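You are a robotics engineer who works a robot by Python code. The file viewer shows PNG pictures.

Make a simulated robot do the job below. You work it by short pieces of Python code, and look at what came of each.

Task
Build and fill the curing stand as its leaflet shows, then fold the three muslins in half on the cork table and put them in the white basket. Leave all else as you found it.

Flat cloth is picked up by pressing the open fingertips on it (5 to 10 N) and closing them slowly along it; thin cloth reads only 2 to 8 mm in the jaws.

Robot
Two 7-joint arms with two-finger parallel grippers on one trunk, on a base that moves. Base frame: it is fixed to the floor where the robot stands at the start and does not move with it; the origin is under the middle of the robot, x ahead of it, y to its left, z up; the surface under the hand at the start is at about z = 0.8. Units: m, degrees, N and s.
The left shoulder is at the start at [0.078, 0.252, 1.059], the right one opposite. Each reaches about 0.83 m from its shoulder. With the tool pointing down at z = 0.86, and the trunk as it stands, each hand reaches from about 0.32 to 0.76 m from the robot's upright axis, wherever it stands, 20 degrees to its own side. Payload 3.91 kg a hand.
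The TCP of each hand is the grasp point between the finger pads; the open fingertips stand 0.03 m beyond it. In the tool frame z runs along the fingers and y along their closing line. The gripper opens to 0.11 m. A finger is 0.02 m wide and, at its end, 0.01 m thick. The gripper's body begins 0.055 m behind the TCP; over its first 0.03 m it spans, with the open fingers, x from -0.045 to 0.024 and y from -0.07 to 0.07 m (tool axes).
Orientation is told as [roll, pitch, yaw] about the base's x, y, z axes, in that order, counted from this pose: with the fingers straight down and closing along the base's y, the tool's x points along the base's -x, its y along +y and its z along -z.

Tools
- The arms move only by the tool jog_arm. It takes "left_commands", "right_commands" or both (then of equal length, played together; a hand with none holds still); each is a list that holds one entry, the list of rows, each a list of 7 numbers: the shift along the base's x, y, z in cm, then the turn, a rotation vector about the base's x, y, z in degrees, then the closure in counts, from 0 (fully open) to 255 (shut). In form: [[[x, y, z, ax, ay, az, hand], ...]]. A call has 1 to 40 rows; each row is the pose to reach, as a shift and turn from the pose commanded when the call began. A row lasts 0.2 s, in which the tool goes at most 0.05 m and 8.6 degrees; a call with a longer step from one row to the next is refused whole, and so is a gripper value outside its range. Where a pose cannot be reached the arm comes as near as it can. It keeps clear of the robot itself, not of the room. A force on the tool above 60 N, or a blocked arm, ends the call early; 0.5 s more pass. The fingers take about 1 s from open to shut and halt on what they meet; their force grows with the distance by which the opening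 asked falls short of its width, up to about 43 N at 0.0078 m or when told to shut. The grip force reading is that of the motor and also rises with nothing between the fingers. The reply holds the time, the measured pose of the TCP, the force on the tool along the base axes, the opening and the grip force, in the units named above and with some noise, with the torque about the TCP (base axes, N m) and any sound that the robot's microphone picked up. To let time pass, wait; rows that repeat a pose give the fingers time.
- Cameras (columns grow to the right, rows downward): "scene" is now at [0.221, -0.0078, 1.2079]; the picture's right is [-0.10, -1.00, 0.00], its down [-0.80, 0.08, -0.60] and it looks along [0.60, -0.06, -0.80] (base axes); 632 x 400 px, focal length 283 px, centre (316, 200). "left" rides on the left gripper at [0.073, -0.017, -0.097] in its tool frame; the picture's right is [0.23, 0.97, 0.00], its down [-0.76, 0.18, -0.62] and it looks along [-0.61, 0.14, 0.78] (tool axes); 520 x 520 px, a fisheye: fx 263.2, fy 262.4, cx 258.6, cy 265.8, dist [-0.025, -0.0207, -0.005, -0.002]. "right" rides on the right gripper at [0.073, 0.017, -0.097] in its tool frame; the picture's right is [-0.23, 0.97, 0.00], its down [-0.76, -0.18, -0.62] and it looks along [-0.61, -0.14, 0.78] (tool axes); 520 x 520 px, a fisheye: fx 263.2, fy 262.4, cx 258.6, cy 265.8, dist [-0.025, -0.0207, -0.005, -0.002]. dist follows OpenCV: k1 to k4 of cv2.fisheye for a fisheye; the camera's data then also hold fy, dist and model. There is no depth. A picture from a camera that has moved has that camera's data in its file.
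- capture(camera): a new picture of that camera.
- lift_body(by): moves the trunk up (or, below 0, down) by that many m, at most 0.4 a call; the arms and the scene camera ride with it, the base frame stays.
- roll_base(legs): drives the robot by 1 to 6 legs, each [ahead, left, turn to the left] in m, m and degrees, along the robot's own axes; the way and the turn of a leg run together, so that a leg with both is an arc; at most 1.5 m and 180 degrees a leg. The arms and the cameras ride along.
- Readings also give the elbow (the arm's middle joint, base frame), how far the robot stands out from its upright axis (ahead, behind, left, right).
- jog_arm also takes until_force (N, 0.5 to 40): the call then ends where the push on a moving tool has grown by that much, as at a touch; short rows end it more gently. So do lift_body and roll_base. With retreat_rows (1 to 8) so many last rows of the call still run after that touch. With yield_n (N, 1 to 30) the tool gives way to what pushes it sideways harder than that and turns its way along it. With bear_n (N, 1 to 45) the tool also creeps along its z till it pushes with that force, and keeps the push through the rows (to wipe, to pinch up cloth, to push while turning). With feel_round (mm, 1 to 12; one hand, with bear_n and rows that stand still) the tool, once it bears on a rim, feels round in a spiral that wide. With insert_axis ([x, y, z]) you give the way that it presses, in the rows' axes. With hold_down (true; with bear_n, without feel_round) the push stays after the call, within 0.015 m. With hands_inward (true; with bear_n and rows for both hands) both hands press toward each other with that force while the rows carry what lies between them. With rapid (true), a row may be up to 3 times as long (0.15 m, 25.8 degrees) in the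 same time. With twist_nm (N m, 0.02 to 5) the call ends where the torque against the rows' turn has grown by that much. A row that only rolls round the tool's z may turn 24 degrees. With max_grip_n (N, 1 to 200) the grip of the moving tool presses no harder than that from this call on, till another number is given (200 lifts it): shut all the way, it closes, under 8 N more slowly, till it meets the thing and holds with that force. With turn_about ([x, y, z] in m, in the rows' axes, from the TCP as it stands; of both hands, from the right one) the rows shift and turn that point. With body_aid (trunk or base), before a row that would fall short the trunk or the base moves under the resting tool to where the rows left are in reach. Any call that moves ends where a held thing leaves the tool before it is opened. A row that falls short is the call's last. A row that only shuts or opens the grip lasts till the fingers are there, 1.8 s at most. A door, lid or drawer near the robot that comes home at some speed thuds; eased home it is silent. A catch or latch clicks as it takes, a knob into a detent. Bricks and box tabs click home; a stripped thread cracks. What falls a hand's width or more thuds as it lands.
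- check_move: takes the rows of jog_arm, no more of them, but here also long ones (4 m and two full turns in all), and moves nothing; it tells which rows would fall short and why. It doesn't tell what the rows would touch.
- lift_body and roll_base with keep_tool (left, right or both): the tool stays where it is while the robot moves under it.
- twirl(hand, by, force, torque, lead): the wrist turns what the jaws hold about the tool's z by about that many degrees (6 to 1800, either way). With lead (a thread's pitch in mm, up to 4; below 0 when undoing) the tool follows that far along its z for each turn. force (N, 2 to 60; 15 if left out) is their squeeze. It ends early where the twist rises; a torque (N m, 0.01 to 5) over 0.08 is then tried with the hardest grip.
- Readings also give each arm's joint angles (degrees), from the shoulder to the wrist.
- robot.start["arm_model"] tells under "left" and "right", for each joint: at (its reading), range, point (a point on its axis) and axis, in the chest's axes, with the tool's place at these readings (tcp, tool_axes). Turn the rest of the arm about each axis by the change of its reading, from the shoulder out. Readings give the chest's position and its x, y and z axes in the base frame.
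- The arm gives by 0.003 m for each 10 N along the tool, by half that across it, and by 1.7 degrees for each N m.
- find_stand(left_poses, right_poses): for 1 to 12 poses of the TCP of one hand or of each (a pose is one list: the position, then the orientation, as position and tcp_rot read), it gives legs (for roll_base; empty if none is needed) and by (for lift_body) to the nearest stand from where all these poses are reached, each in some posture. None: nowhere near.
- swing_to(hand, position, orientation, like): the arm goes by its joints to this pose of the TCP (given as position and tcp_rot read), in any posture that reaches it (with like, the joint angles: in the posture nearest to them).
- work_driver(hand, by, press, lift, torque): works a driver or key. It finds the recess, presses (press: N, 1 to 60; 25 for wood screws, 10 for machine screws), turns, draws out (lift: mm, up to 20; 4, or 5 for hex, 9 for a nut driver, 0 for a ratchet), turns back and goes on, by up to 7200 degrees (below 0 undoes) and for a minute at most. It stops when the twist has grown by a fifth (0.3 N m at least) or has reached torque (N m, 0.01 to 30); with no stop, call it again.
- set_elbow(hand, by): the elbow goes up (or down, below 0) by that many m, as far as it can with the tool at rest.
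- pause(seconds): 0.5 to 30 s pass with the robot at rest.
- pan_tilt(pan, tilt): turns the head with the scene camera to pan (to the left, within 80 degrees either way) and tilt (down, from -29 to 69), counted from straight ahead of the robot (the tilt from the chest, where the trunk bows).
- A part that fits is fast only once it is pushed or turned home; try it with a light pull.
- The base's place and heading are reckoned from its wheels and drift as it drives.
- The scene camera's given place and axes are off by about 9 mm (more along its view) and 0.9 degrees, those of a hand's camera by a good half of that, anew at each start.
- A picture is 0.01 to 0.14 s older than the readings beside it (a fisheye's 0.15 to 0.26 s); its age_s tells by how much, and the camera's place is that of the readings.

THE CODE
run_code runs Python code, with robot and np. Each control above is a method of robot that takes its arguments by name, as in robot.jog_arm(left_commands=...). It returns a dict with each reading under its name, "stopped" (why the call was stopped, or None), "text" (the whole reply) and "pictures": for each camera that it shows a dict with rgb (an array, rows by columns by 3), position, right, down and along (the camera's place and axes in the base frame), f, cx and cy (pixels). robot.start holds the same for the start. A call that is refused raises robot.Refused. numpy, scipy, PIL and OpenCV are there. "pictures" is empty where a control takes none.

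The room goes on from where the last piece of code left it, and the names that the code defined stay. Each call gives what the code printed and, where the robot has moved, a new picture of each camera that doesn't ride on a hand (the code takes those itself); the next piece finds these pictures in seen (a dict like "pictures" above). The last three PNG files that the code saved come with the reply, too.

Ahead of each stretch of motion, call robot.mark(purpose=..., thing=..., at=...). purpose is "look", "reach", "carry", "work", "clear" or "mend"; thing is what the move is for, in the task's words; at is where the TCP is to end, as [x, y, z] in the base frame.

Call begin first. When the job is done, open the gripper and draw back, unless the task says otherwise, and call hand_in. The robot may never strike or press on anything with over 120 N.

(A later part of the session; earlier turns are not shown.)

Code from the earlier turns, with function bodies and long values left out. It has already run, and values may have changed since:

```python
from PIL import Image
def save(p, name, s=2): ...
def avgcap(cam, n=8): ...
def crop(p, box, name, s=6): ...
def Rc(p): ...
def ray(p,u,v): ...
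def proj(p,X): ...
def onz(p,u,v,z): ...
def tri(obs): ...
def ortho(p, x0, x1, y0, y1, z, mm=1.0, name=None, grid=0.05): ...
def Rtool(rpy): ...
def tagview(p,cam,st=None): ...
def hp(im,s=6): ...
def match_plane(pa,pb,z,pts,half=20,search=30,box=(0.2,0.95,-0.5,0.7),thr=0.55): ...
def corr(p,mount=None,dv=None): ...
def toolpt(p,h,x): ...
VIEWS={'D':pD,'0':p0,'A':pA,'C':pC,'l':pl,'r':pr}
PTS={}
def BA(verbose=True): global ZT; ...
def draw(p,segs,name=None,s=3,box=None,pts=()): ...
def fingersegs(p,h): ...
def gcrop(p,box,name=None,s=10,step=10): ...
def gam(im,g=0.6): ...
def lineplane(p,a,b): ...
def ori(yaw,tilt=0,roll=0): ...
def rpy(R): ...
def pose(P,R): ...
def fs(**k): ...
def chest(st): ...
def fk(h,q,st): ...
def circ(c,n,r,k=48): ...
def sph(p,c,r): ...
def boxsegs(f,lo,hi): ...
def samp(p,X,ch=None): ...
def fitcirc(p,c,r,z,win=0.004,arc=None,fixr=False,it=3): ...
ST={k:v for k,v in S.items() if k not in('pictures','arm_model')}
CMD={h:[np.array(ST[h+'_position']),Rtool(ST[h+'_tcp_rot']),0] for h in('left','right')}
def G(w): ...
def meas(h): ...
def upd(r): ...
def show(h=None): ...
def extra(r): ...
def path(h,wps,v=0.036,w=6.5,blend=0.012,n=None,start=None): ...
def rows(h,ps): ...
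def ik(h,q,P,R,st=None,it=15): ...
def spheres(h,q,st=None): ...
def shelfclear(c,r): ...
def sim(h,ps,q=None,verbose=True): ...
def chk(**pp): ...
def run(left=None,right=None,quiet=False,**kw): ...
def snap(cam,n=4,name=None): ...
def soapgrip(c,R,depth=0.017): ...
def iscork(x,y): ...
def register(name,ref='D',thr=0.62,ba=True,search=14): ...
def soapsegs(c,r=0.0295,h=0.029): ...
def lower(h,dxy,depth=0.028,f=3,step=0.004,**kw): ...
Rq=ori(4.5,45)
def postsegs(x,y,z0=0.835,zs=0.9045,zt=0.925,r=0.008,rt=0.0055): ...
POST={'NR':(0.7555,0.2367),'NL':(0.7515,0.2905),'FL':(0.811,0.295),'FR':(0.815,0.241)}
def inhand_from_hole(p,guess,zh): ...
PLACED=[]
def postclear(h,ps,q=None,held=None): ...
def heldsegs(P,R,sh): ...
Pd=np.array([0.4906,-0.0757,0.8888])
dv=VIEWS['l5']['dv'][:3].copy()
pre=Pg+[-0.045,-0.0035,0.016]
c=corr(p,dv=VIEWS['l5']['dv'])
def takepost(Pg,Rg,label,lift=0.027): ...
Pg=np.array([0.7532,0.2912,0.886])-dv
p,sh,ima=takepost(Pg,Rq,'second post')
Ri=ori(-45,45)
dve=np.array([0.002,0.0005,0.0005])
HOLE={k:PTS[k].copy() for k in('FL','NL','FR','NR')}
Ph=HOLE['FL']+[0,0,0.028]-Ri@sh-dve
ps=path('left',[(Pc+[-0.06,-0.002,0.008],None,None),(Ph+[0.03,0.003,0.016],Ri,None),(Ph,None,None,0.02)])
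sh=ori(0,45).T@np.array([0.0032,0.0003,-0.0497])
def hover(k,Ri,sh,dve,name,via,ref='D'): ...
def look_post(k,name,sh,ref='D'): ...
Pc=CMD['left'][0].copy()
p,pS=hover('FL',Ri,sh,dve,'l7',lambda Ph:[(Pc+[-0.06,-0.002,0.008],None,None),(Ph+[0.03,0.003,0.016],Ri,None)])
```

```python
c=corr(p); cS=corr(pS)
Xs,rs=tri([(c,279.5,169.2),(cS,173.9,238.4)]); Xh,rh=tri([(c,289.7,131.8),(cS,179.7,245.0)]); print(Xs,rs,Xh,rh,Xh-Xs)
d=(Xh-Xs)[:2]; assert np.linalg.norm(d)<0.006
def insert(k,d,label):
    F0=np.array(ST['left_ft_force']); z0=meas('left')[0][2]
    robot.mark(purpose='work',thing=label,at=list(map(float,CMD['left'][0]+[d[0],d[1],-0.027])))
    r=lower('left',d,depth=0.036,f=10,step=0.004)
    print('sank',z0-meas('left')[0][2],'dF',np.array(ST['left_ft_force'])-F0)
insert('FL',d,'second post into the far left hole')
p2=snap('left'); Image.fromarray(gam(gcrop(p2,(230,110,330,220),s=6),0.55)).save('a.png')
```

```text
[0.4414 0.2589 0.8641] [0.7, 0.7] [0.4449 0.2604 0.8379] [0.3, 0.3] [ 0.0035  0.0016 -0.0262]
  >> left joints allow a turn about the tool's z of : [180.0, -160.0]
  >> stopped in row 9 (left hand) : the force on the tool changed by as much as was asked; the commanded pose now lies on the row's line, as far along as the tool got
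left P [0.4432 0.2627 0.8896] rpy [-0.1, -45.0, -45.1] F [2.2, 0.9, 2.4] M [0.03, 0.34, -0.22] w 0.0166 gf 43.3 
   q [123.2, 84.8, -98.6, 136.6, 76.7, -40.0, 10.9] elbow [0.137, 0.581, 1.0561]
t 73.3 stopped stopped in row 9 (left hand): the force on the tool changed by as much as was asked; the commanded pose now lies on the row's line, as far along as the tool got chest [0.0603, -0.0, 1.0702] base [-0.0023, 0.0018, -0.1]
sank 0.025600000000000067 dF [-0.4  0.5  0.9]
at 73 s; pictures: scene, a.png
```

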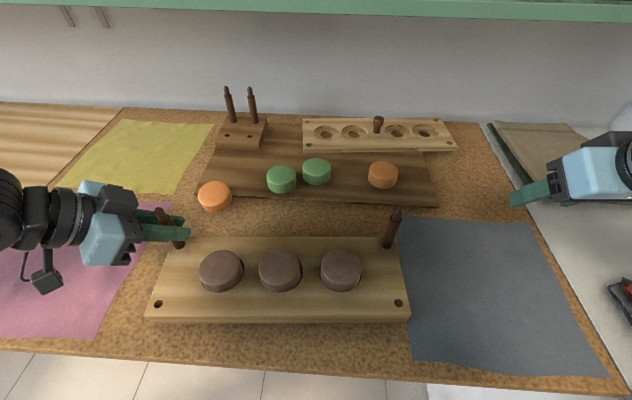

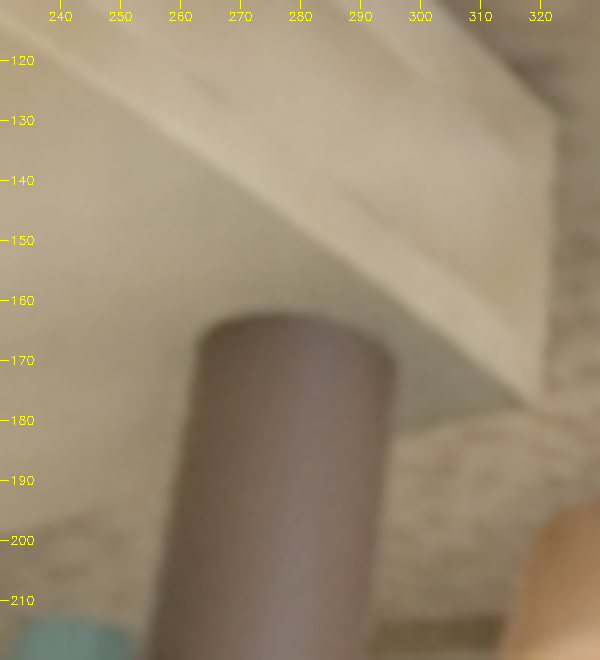

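```python
def release_post(k):
    P,R,_=CMD['left']; P=P.copy()
    robot.mark(purpose='clear',thing='post in its hole',at=list(map(float,P-R[:,2]*0.06)))
    run(left=[(P,R,G(.04))],quiet=True); PLACED.append(k); return P,R
Pd,Ri=release_post('FL')
Rq=ori(4.5,52); dv=VIEWS['l5']['dv'][:3].copy()
Pg=np.array([0.8165,0.2422,0.884])-dv; pre=Pg+[-0.045,-0.0035,0.014]
robot.mark(purpose='reach',thing='third post',at=list(map(float,Pg)))
ps=path('left',[(Pd-Ri[:,2]*0.06+[0,0,0.01],None,G(.04),0.025),((0.52,0.325,0.965),ori(-20,48),None),(pre+[-0.09,0.01,0.02],Rq,None),(pre,None,None)])
q=sim('left',ps); postclear('left',ps); sim('left',path('left',[(Pg,Rq,0),(Pg+[0,0,.027],Rq,0)],start=ps[-1]),q)
run(left=ps)
p=snap('left',n=6); c=corr(p,dv=VIEWS['l5']['dv'])
draw(c,sum([postsegs(*x,z0=0.836) for x in((0.8165,0.2422),(0.8125,0.296))],[])+[circ((*x,0.836),(0,0,1),0.006) for x in((0.7575,0.2368),(0.7532,0.2912))],'a.png',s=5,box=(190,60,420,330))
```

```text
>> left_mean force : [2.5, 0.55, 1.71]
  >> right_mean force : [-0.13, 0.06, 0.02]
  >> left joints allow a turn about the tool's z of : [180.0, -160.0]
left sim rows 16 shelf clearance (np.float64(0.063), 'fore', 15) err 0.0002 q [120.  33. -94.  74.  44. -53.  64.] elbow [0.3731 0.4072 1.0456]
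  object clearance (np.float64(0.007), 'cam', 'FL', 9)
left sim rows 6 shelf clearance (np.float64(0.033), 'fore', 5) err 0.0001 q [121.  25. -94.  57.  51. -47.  54.] elbow [0.3909 0.3674 1.0491]
  >> left joints allow a turn about the tool's z of : [260.0, -180.0]
left P [0.7712 0.2373 0.8963] rpy [0.1, -52.2, 4.4] F [2.6, 0.9, -0.2] M [-0.09, 0.2, -0.1] w 0.0396 gf 0.1 
   q [119.3, 32.7, -93.3, 74.2, 43.3, -52.9, 64.1] elbow [0.3731, 0.406, 1.0429]
t 77.5 stopped None chest [0.0603, -0.0001, 1.071] base [-0.0023, 0.0018, -0.1]
at 77 s; pictures: scene, a.png
```

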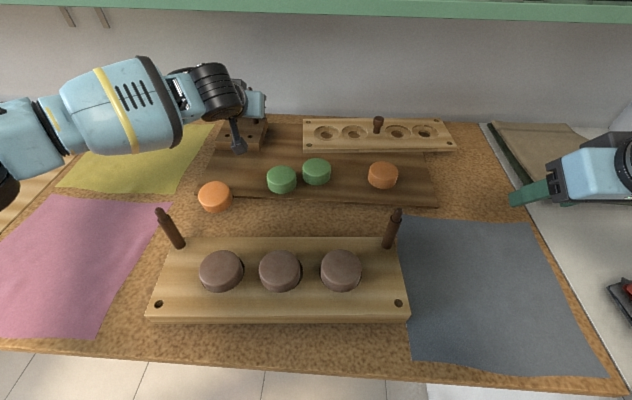

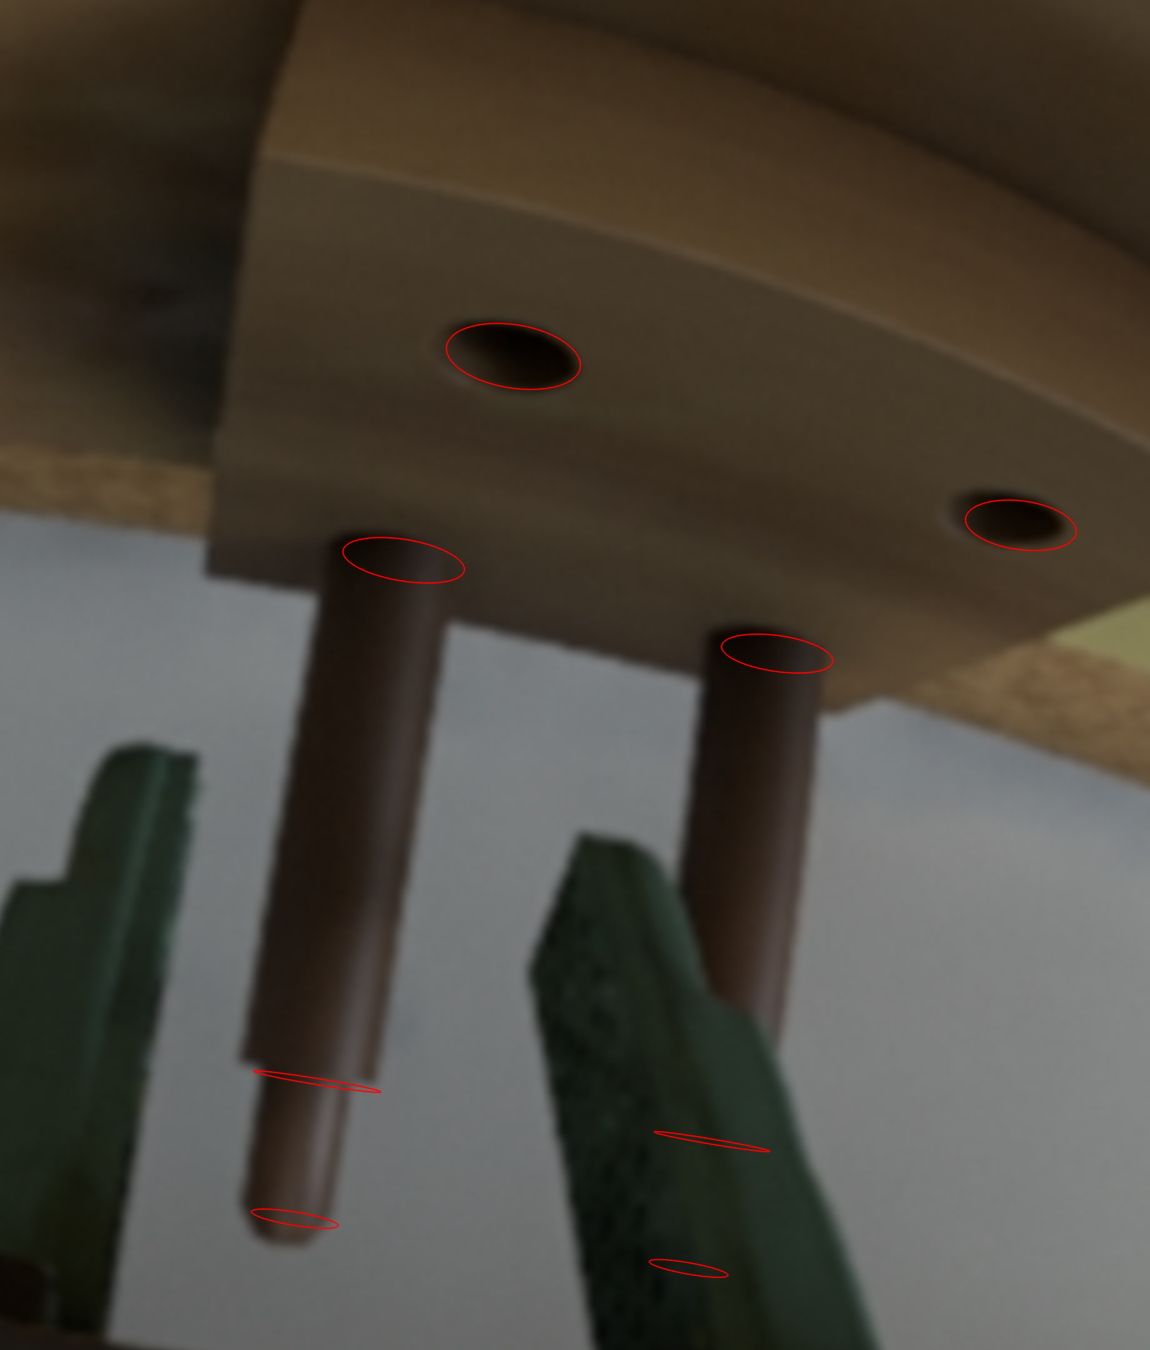

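```python
Pg=np.array([0.8165,0.2409,0.884])-dv
p,sh_,ima=takepost(Pg,Rq,'third post')
sh=ori(0,52).T@np.array([0.0023,0.0,-0.0498])
Ri=ori(-62,52); dve=np.array([0.002,0.002,0.0])
Pc=CMD['left'][0].copy(); Ph=HOLE['NR']+[0,0,0.028]-Ri@sh-dve
via=lambda Ph:[(Pc+[-0.10,-0.03,0.008],None,None),((0.57,0.10,0.965),ori(-25,52),None),(Ph+[0.012,0.03,0.045],Ri,None)]
ps=path('left',via(Ph)+[(Ph,Ri,None,0.02)]); sim('left',ps); postclear('left',ps,held=sh); chk(left=ps)
P,R=meas('left'); c=corr(p,dv=np.zeros(6))
Image.fromarray(gam(np.hstack([ima,draw(c,heldsegs(P,R,sh),None,s=8,box=(230,100,330,210))]))).save('a.png')
```

```text
>> left joints allow a turn about the tool's z of : [240.0, -180.0]
left P [0.8155 0.2403 0.8819] rpy [0.0, -52.1, 4.5] F [2.4, 0.8, 0.0] M [-0.07, 0.18, -0.07] w 0.0166 gf 42.8 
   q [117.3, 24.8, -91.9, 56.4, 47.8, -45.8, 55.1] elbow [0.3909, 0.3641, 1.0309]
t 79.5 stopped None chest [0.0603, -0.0001, 1.071] base [-0.0022, 0.0018, -0.1]
  >> left joints allow a turn about the tool's z of : [240.0, -180.0]
holder hole [0.8153 0.2403 0.0056] 0.16578877665417532
offset [ 0.      0.0004 -0.0471]
left sim rows 19 shelf clearance (np.float64(0.039), 'fore', 0) err 0.0001 q [121.  21. -94. 130.  41. -56.  63.] elbow [0.399  0.3414 1.0501]
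  object clearance (np.float64(0.028), 'held', 'soapR', 13)
check: every row is in reach
at 81 s; pictures: scene, a.png
```

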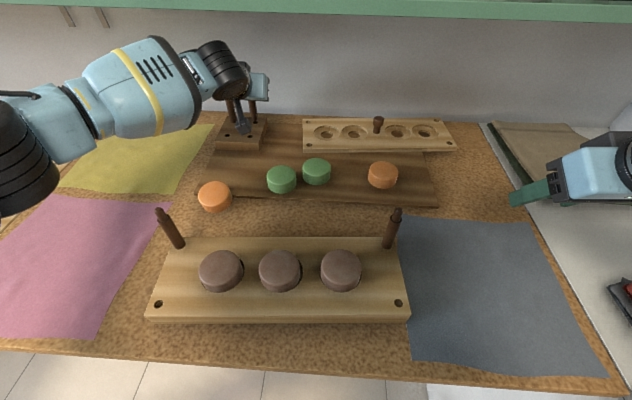

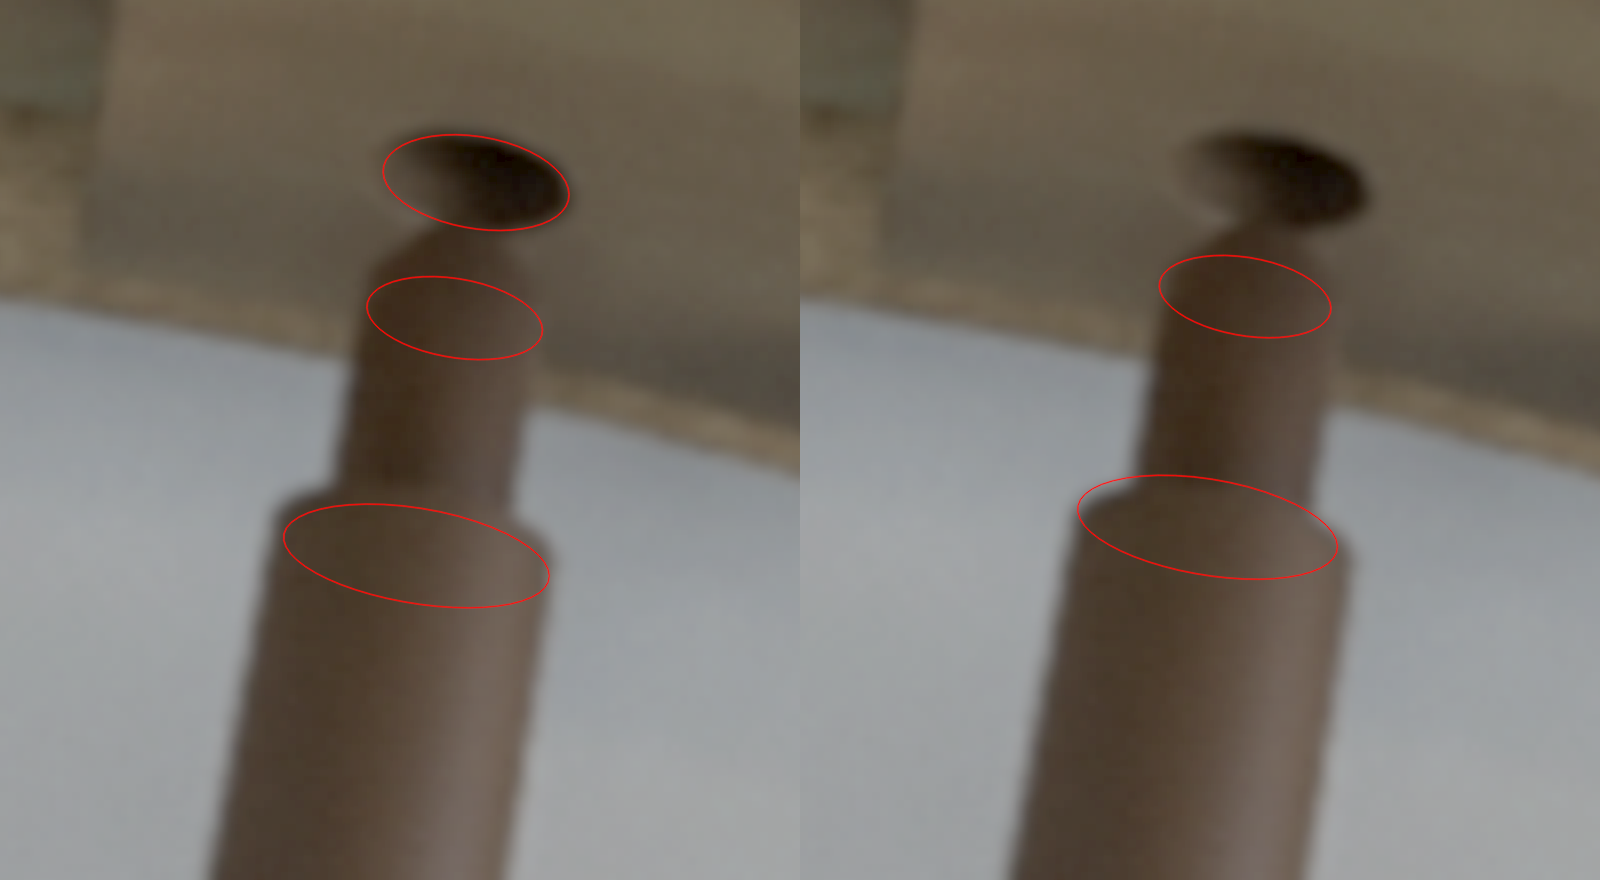

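```python
sh=ori(0,52).T@np.array([-0.0006,0.0003,-0.0485])
robot.mark(purpose='carry',thing='third post to the near right hole',at=list(map(float,Ph-[0,0,0.028])))
p,pS=hover('NR',Ri,sh,dve,'l8',via)
pR=snap('right'); save(pR,'b.png',2)
```

```text
left sim rows 19 shelf clearance (np.float64(0.039), 'fore', 0) err 0.0001 q [121.  20. -95. 129.  41. -56.  63.] elbow [0.3997 0.3387 1.0491]
  object clearance (np.float64(0.028), 'held', 'soapR', 13)
  >> left joints allow a turn about the tool's z of : [310.0, -180.0]
left P [ 0.3962 -0.0927  0.9133] rpy [0.2, -51.9, -62.0] F [3.0, 0.2, 1.6] M [0.14, 0.34, -0.3] w 0.0166 gf 42.6 
   q [120.8, 20.0, -94.3, 129.5, 41.1, -56.1, 62.9] elbow [0.4001, 0.3381, 1.0471]
t 85.2 stopped None chest [0.0605, 0.0001, 1.07] base [-0.0023, 0.0018, -0.1]
too few 0
dv [0. 0. 0.] [0. 0. 0.]
shoulder [ 0.3962 -0.0919  0.8648] hole [ 0.3984 -0.0899  0.837 ]
at 85 s; pictures: scene, a.png, b.png
```

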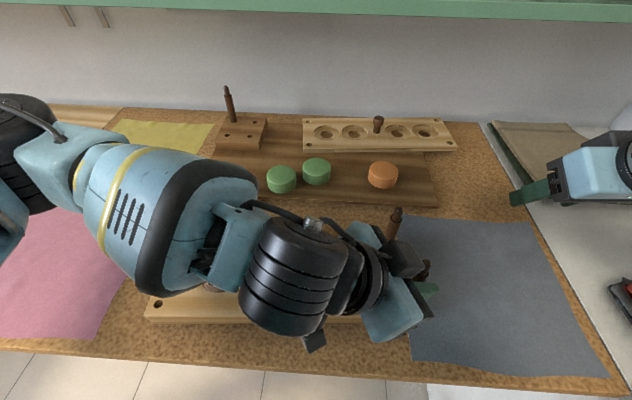

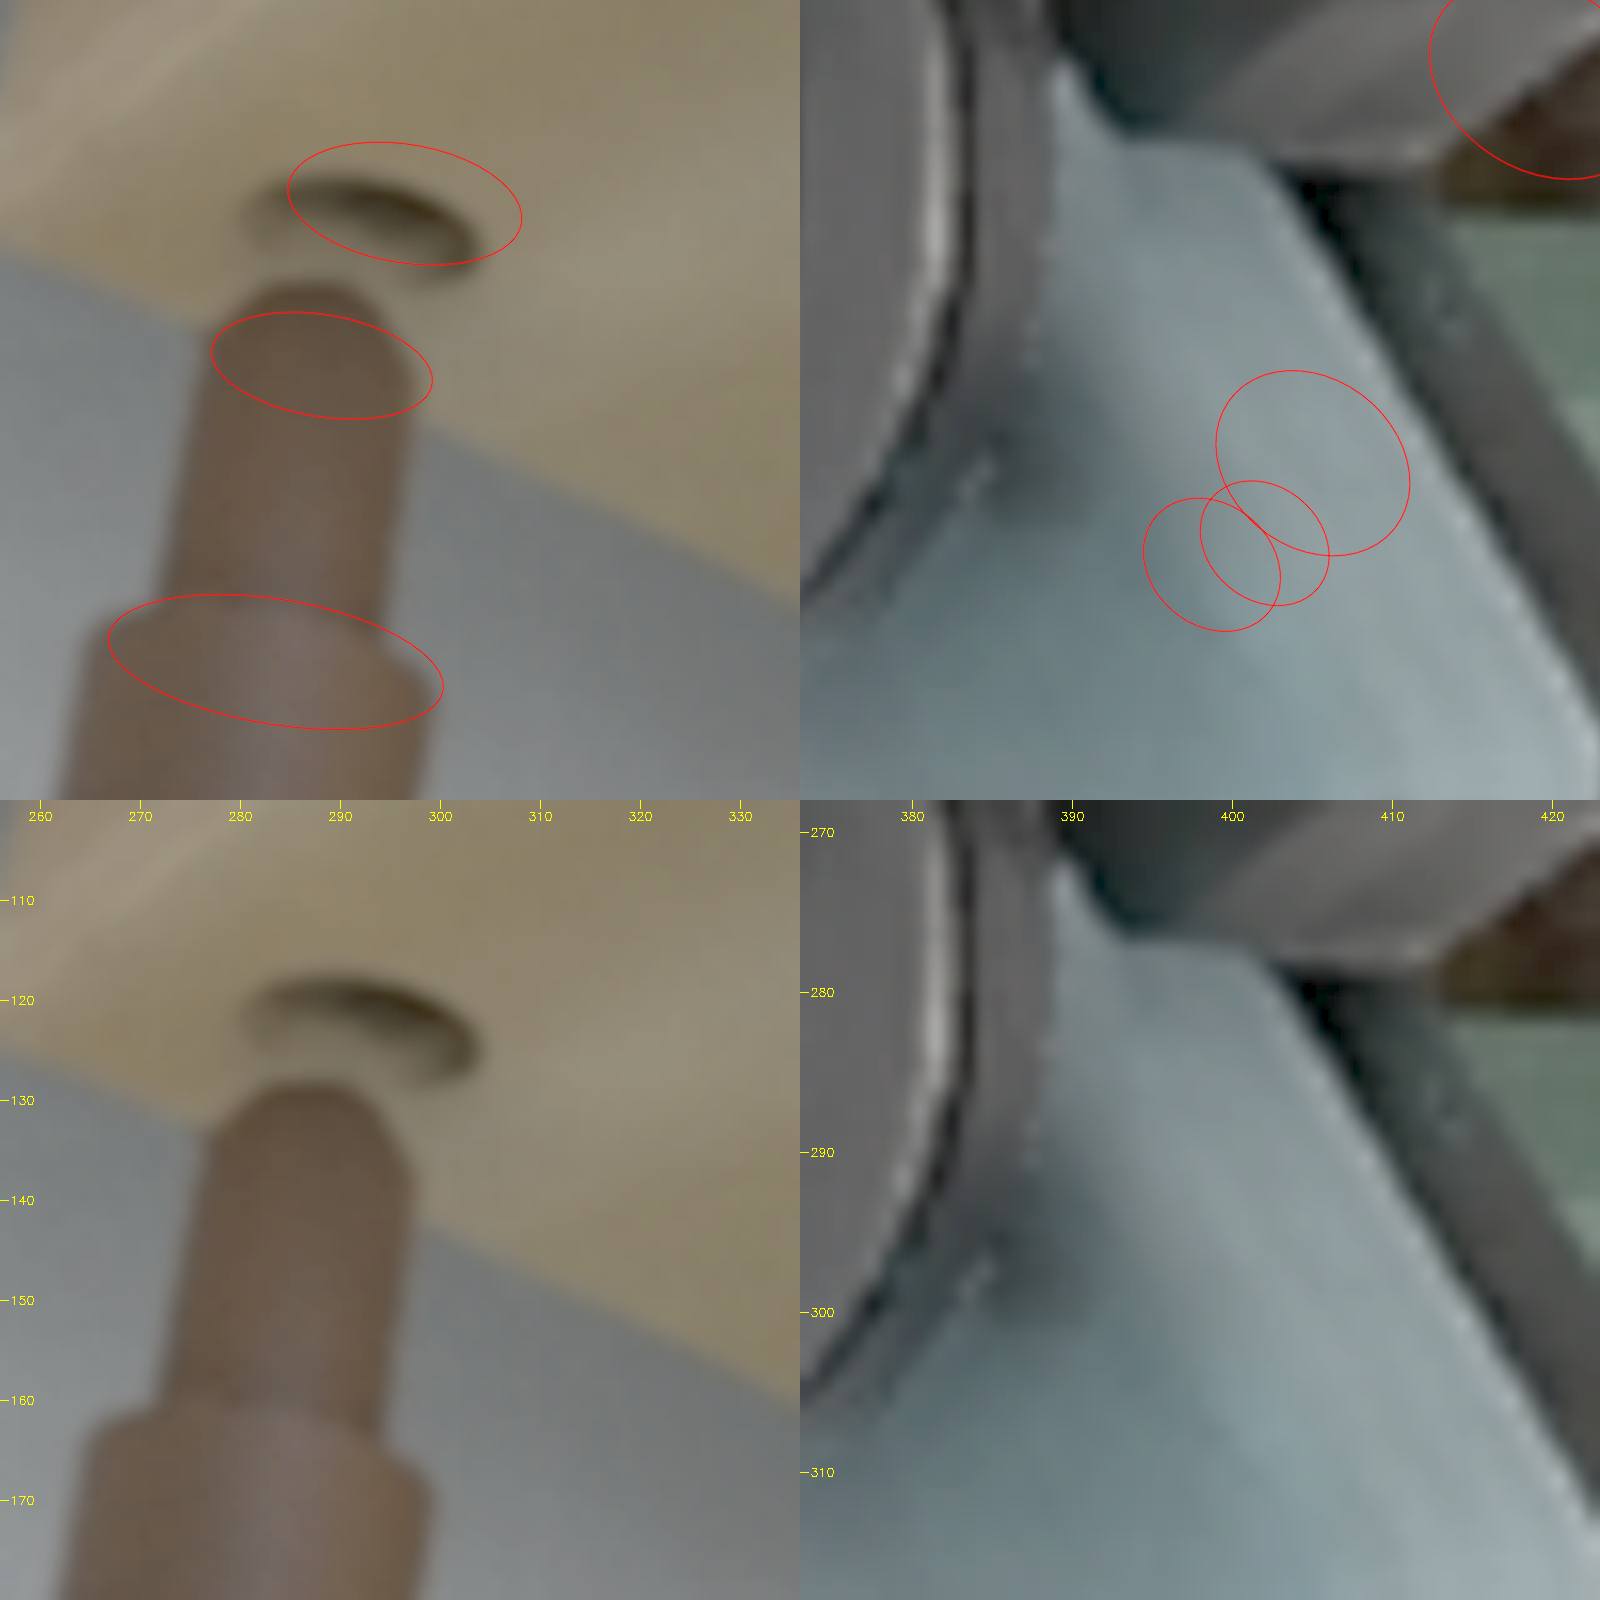

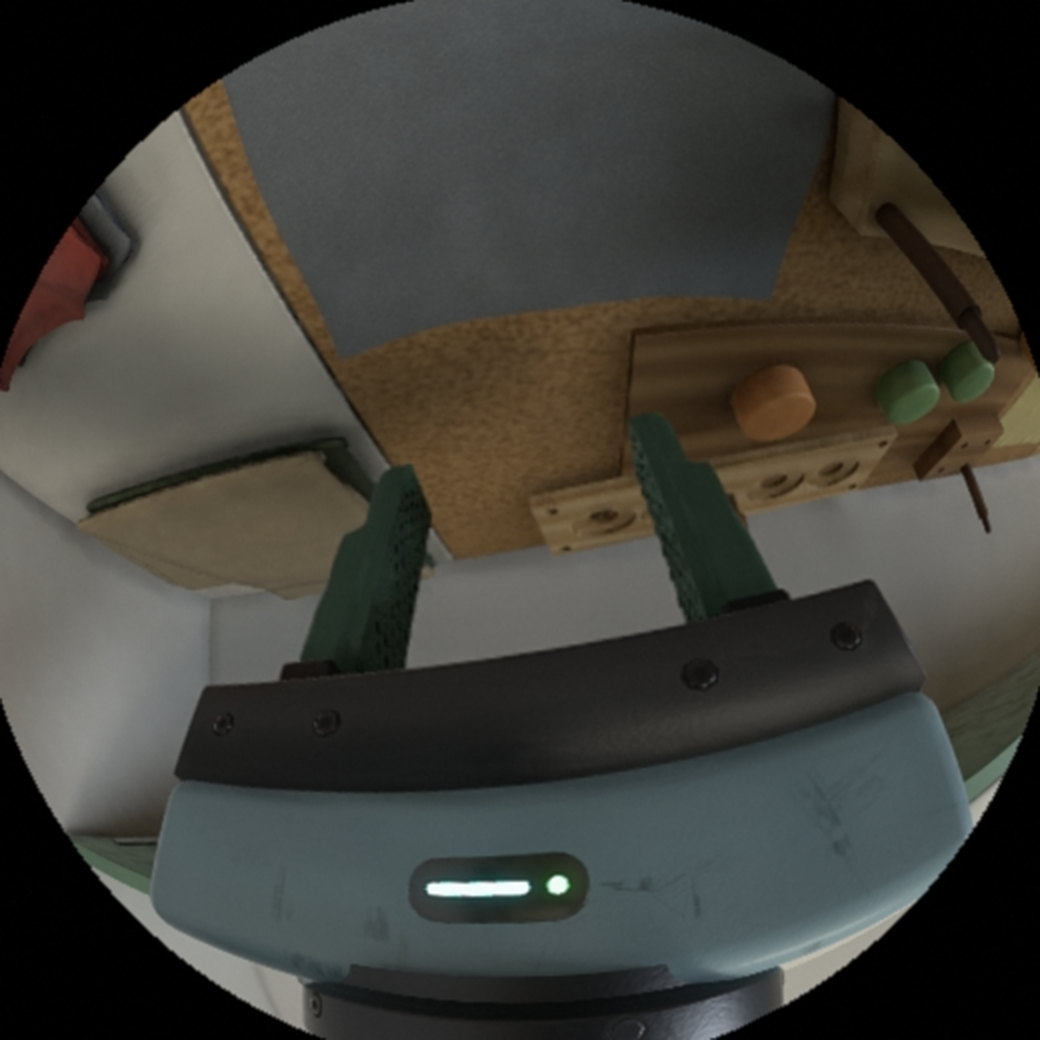

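```python
c=corr(p,dv=np.zeros(6)); P,R=meas('left')
Xh=onz(c,292.3,123.6,0.837); s=P+R@sh; Xs=onz(c,282.2,167.3,s[2]); 
hd=np.array([np.cos(np.radians(-62)),np.sin(np.radians(-62))]); lt=np.array([-hd[1],hd[0]])
print(Xh,s,Xs,'along',(Xh-s)[:2]@hd,(Xh-Xs)[:2]@hd,'lat',(Xh-s)[:2]@lt,(Xh-Xs)[:2]@lt)
d=hd*((Xh-s)[:2]@hd)+lt*((Xh-Xs)[:2]@lt); print(d); assert np.linalg.norm(d)<0.005
insert('NR',d,'third post into the near right hole')
p2=snap('left'); Image.fromarray(gam(gcrop(p2,(230,110,330,220),s=6),0.55)).save('a.png')
```

```text
[ 0.3993 -0.0941  0.837 ] [ 0.3962 -0.0919  0.8648] [ 0.3965 -0.0933  0.8648] along 0.003388025410848286 0.002052988566544377 lat 0.0016856785805207544 0.0020464405927844947
[ 0.0034 -0.002 ]
  >> left joints allow a turn about the tool's z of : [180.0, -180.0]
  >> stopped in row 3 (left hand) : the force on the tool changed by as much as was asked; the commanded pose now lies on the row's line, as far along as the tool got
left P [ 0.3995 -0.0946  0.9107] rpy [0.2, -52.0, -62.0] F [2.8, 0.2, 2.3] M [0.1, 0.3, -0.26] w 0.0166 gf 42.8 
   q [120.2, 19.8, -94.3, 128.7, 40.9, -55.8, 62.3] elbow [0.4001, 0.3369, 1.044]
t 86.4 stopped stopped in row 3 (left hand): the force on the tool changed by as much as was asked; the commanded pose now lies on the row's line, as far along as the tool got chest [0.0604, 0.0001, 1.0699] base [-0.0022, 0.0018, -0.1]
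sank 0.0026000000000000467 dF [-0.2  0.   0.7]
at 86 s; pictures: scene, a.png
```

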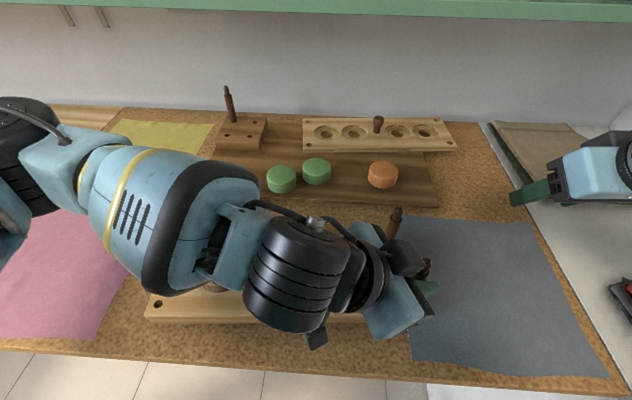

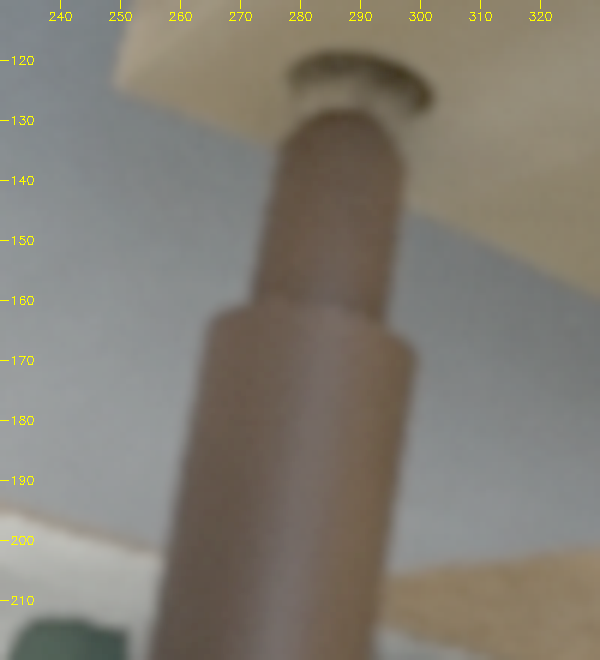

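```python
p2=snap('left',n=6); c=corr(p2,dv=np.zeros(6)); P,R=meas('left')
ztip=P[2]-0.0485-0.0225
Xh=onz(c,289.8,124.4,ztip); Xt=onz(c,287.3,130.6,ztip); print(ztip,Xh,Xt,(Xh-Xt)[:2]@hd,(Xh-Xt)[:2]@lt,'tip from TCP',(Xt-P)[:2]@hd)
a=draw(c,[circ(Xh,(0,0,1),0.006),circ(Xt,(0,0,1),0.0025),circ(Xt+[0,0,0.0225],(0,0,1),0.008)],None,s=12,box=(255,105,325,185))
Image.fromarray(gam(np.hstack([a,gcrop(p2,(255,105,325,185),s=12)]),0.55)).save('a.png')
```

```text
0.8397 [ 0.3971 -0.091   0.8397] [ 0.4006 -0.0968  0.8397] -0.006813630943228218 -0.0003837235884405752 tip from TCP 0.0025122088974815675
at 86 s; pictures: a.png
```

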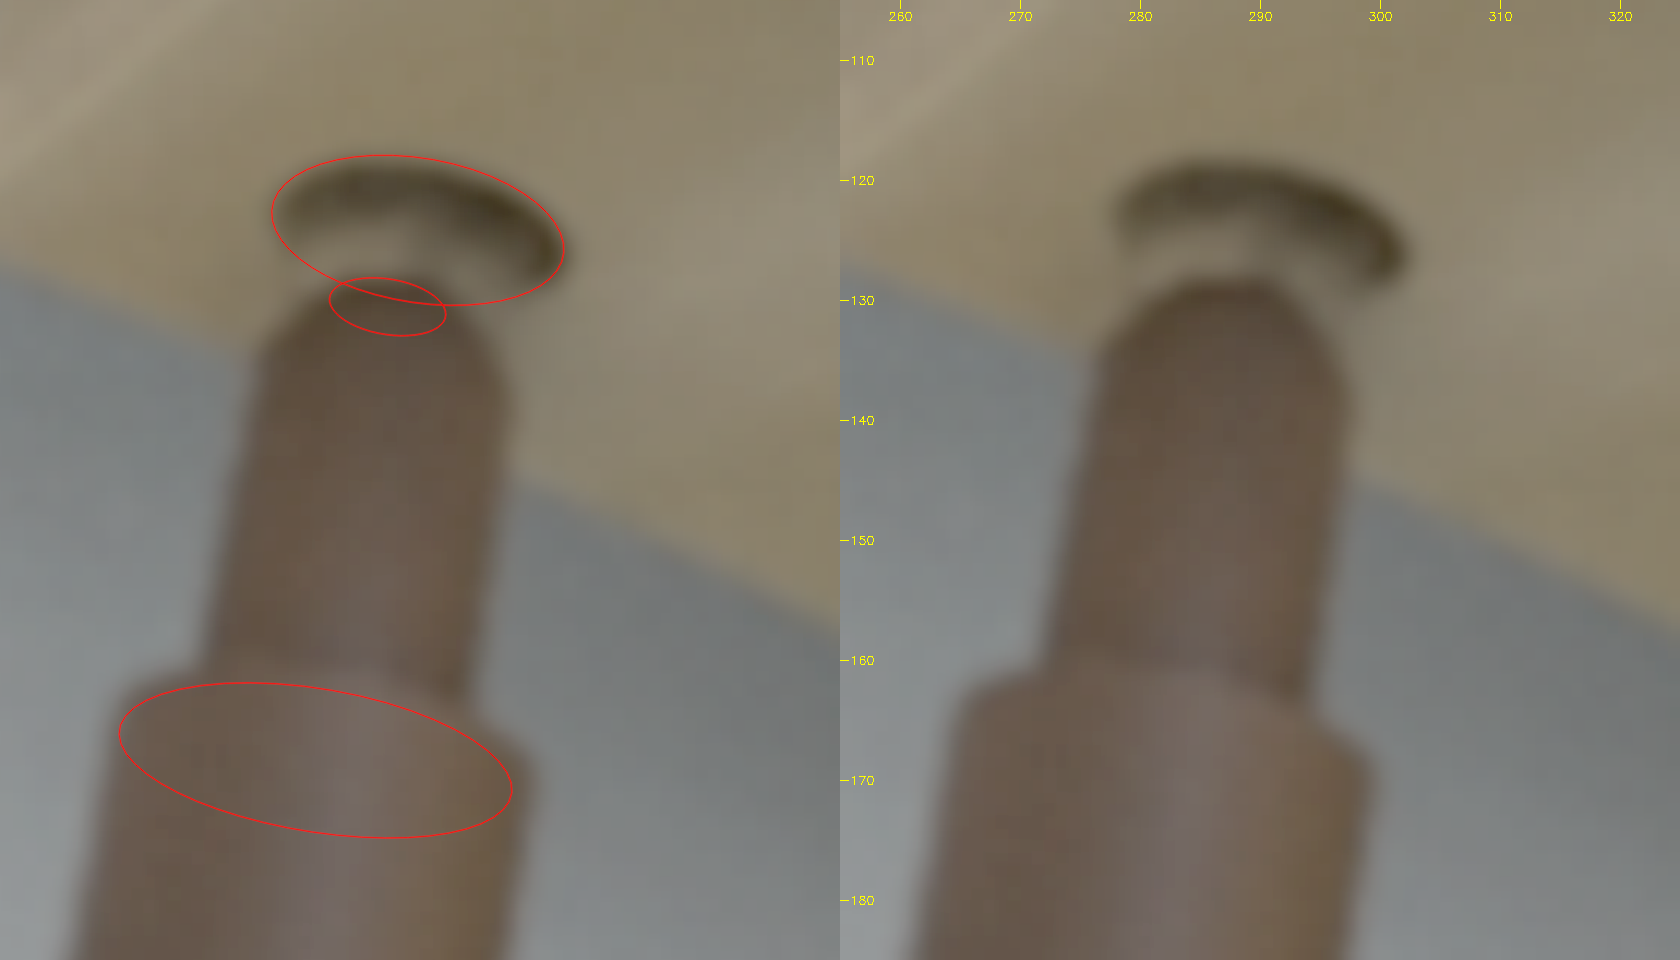

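```python
P,R,g=CMD['left']; P=P.copy(); d=-0.0063*hd-0.0003*lt; F0=np.array(ST['left_ft_force'])-[0,0,0.7]
robot.mark(purpose='mend',thing='third post into the near right hole',at=list(map(float,P+[d[0],d[1],-0.023])))
Pn=P+[d[0],d[1],0]
ps=[(P+[d[0]*.2,d[1]*.2,0.0025],Ri,255),(Pn+[0,0,0.002],Ri,255)]+[(Pn-[0,0,z],Ri,255) for z in np.arange(0.002,0.033,0.004)]
run(left=ps,until_force=10); print('dF',np.array(ST['left_ft_force'])-F0,'sank',P[2]-meas('left')[0][2])
p2=snap('left'); Image.fromarray(gam(gcrop(p2,(230,110,330,220),s=6),0.55)).save('a.png')
```

```text
>> left joints allow a turn about the tool's z of : [180.0, -180.0]
  >> stopped in row 10 (left hand) : the force on the tool changed by as much as was asked; the commanded pose now lies on the row's line, as far along as the tool got
left P [ 0.3961 -0.0894  0.8886] rpy [0.4, -52.4, -62.7] F [2.8, 0.9, 2.9] M [0.14, 0.31, -0.28] w 0.0166 gf 42.8 
   q [116.5, 21.1, -95.7, 129.4, 36.3, -55.2, 61.8] elbow [0.3969, 0.3439, 1.023]
t 89.1 stopped stopped in row 10 (left hand): the force on the tool changed by as much as was asked; the commanded pose now lies on the row's line, as far along as the tool got chest [0.0604, 0.0001, 1.0699] base [-0.0023, 0.0018, -0.1]
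dF [0.  0.7 1.3] sank 0.02210000000000001
at 89 s; pictures: scene, a.png
```

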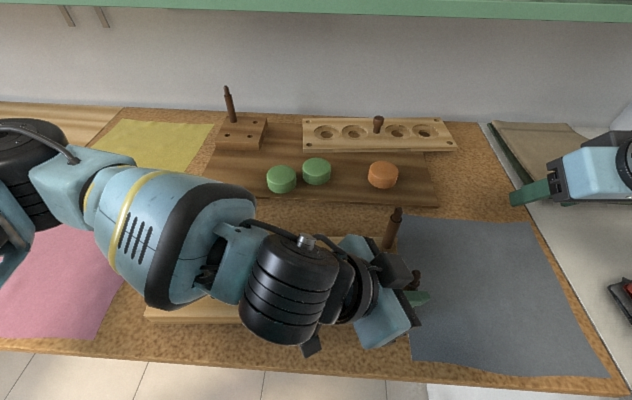

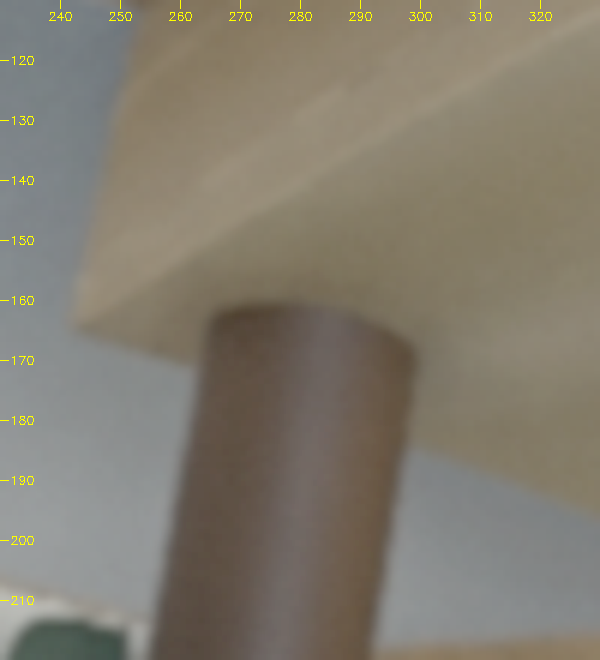

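```python
Pd,Ri=release_post('NR')
Pg=np.array([0.8122,0.2945,0.884])-dv; pre=Pg+[-0.045,-0.0035,0.014]
robot.mark(purpose='reach',thing='fourth post',at=list(map(float,Pg)))
ps=path('left',[(Pd-Ri[:,2]*0.06+[0,0,0.015],None,G(.04),0.025),((0.48,0.08,0.985),ori(-30,52),None),((0.65,0.20,0.955),ori(0,52),None),(pre+[-0.03,-0.01,0.008],Rq,None),(pre,None,None)])
q=sim('left',ps); postclear('left',ps); sim('left',path('left',[(Pg,Rq,0),(Pg+[0,0,.027],Rq,0)],start=ps[-1]),q); chk(left=ps)
```

```text
>> left_mean force : [2.82, 0.56, 2.31]
  >> right_mean force : [0.1, 0.04, 0.22]
  >> left joints allow a turn about the tool's z of : [180.0, -180.0]
left sim rows 20 shelf clearance (np.float64(0.064), 'wrist', 18) err 0.0002 q [119.  39. -93.  76.  46. -50.  59.] elbow [0.3543 0.4384 1.0421]
  object clearance (np.float64(0.029), 'body', 'NR', 0)
left sim rows 6 shelf clearance (np.float64(0.036), 'fore', 5) err 0.0001 q [120.  31. -92.  59.  54. -45.  49.] elbow [0.3772 0.3993 1.0464]
check: every row is in reach
at 90 s; pictures: scene
```

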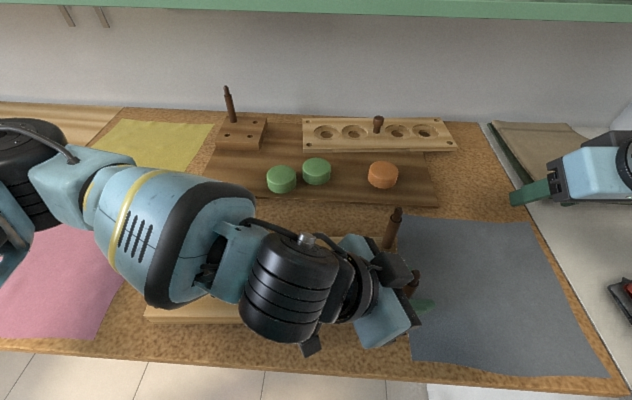

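```python
run(left=ps)
p=snap('left',n=6); c=corr(p,dv=VIEWS['l5']['dv'])
draw(c,postsegs(0.8122,0.2945,z0=0.836)+[circ((*x,0.836),(0,0,1),0.006) for x in((0.7575,0.2368),(0.7532,0.2905),(0.8165,0.2409))],'a.png',s=5,box=(120,60,350,330))
Ri=ori(-75,52); sh=ori(0,52).T@np.array([0.0005,0.0003,-0.0495]); Ph=HOLE['NL']+[0,0,0.028]-Ri@sh
via=lambda Ph:[(Pg+[-0.10,0.02,0.035],None,None),((0.50,0.34,0.94),ori(-50,52),None),((0.385,0.30,0.935),Ri,None),(Ph+[0,0.005,0.012],Ri,None)]
ps2=path('left',via(Ph)+[(Ph,Ri,None,0.02)],start=(Pg+[0,0,.027],Rq,255)); sim('left',ps2); postclear('left',ps2,held=sh); chk(left=ps2)
```

```text
>> left joints allow a turn about the tool's z of : [260.0, -190.0]
left P [0.7665 0.2903 0.8961] rpy [-0.6, -51.6, 5.0] F [2.3, 0.7, 0.1] M [-0.08, 0.2, -0.07] w 0.0396 gf 0.2 
   q [118.2, 38.9, -91.1, 75.4, 45.9, -50.3, 58.5] elbow [0.3538, 0.438, 1.0389]
t 94.0 stopped None chest [0.0605, 0.0, 1.0708] base [-0.0023, 0.0018, -0.1]
left sim rows 20 shelf clearance (np.float64(0.042), 'fore', 0) err 0.0001 q [120.  96. -94. 141. 120. -43. -46.] elbow [0.0716 0.5861 1.058 ]
  object clearance (np.float64(0.043), 'held', 'FL', 14)
check: every row is in reach
at 94 s; pictures: scene, a.png
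```

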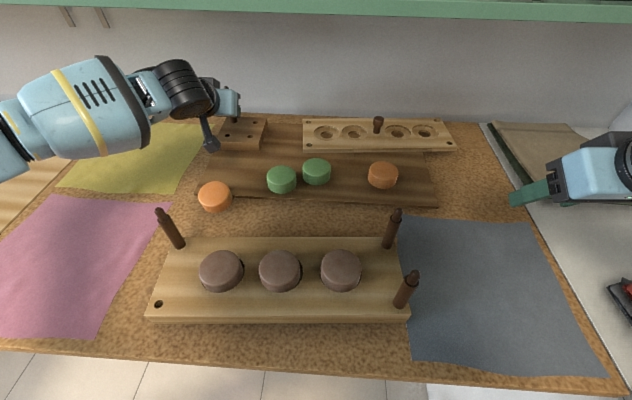

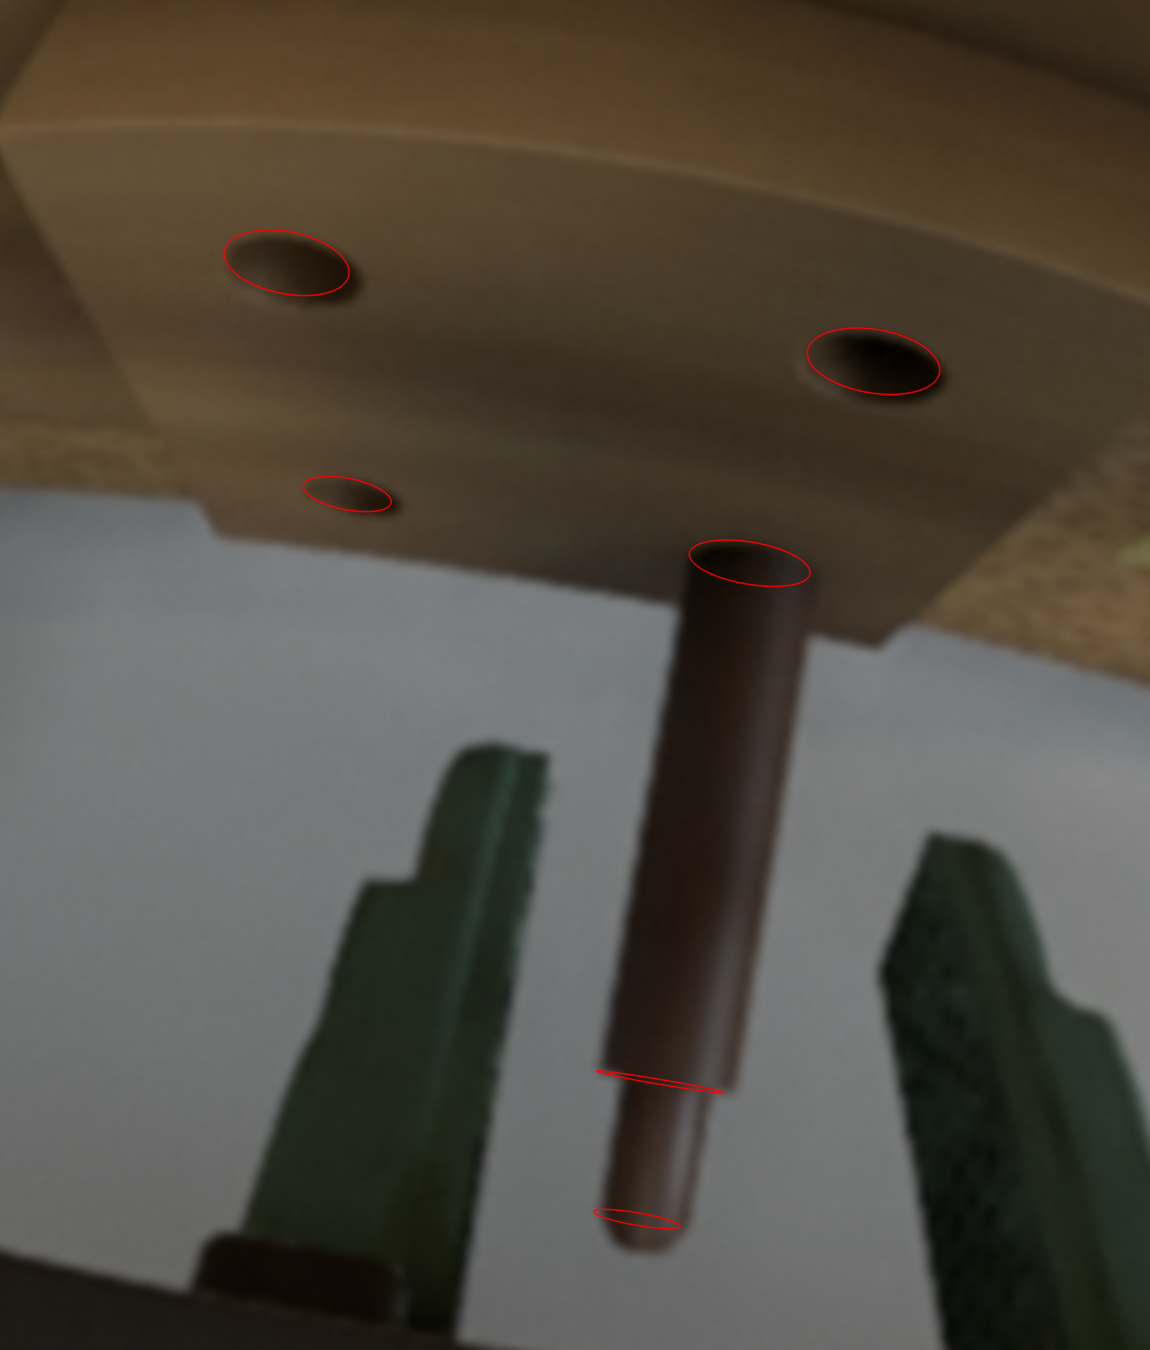

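```python
Pg=Pg+[0.0008,0.0005,0]
p,sh_,ima=takepost(Pg,Rq,'fourth post')
Ri=ori(-84,52); Ph=HOLE['NL']+[0,0,0.030]-Ri@sh
robot.mark(purpose='carry',thing='fourth post to the near left hole',at=list(map(float,Ph-[0,0,0.028])))
via=lambda Ph:[(Pg+[-0.10,0.02,0.035],None,None),((0.50,0.34,0.94),ori(-55,52),None),((0.39,0.30,0.935),Ri,None),(Ph+[0,0.005,0.012],Ri,None)]
p,pS=hover('NL',Ri,sh,np.array([0.001,0,-0.002]),'l9',via)
```

```text
>> left joints allow a turn about the tool's z of : [240.0, -200.0]
left P [0.8126 0.2949 0.8824] rpy [-0.7, -51.6, 5.2] F [2.3, 0.9, -0.3] M [-0.07, 0.16, -0.07] w 0.0166 gf 43.0 
   q [117.8, 30.6, -92.0, 57.5, 52.4, -43.1, 49.6] elbow [0.3781, 0.3959, 1.0321]
t 95.8 stopped None chest [0.0609, 0.0002, 1.0687] base [-0.0022, 0.0018, -0.1]
  >> left joints allow a turn about the tool's z of : [230.0, -190.0]
holder hole [0.8121 0.2958 0.0052] 0.5353394021103377
offset [-0.0005  0.0017 -0.0476]
left sim rows 21 shelf clearance (np.float64(0.041), 'fore', 0) err 0.0001 q [120.  93. -93. 137. 128. -50. -57.] elbow [0.0899 0.5862 1.0559]
  object clearance (np.float64(0.042), 'held', 'FL', 15)
  >> left joints allow a turn about the tool's z of : [110.0, -220.0]
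left P [0.3468 0.2456 0.9179] rpy [-0.4, -51.6, -83.5] F [2.6, -0.1, 2.0] M [0.23, 0.25, -0.26] w 0.0166 gf 43.0 
   q [113.5, 93.0, -85.9, 137.1, 127.5, -50.1, -55.9] elbow [0.091, 0.5858, 1.0569]
t 101.8 stopped None chest [0.0609, 0.0, 1.0678] base [-0.0022, 0.0018, -0.1]
l9 matches 5 median shift mm [ 0.8 -1.2]
dv [-0.4886  0.8741 -0.067 ] [-0.0743  0.0151 -0.0912]
shoulder [0.3464 0.2463 0.8683] hole [0.3482 0.2455 0.8386]
at 102 s; pictures: scene, a.png
```

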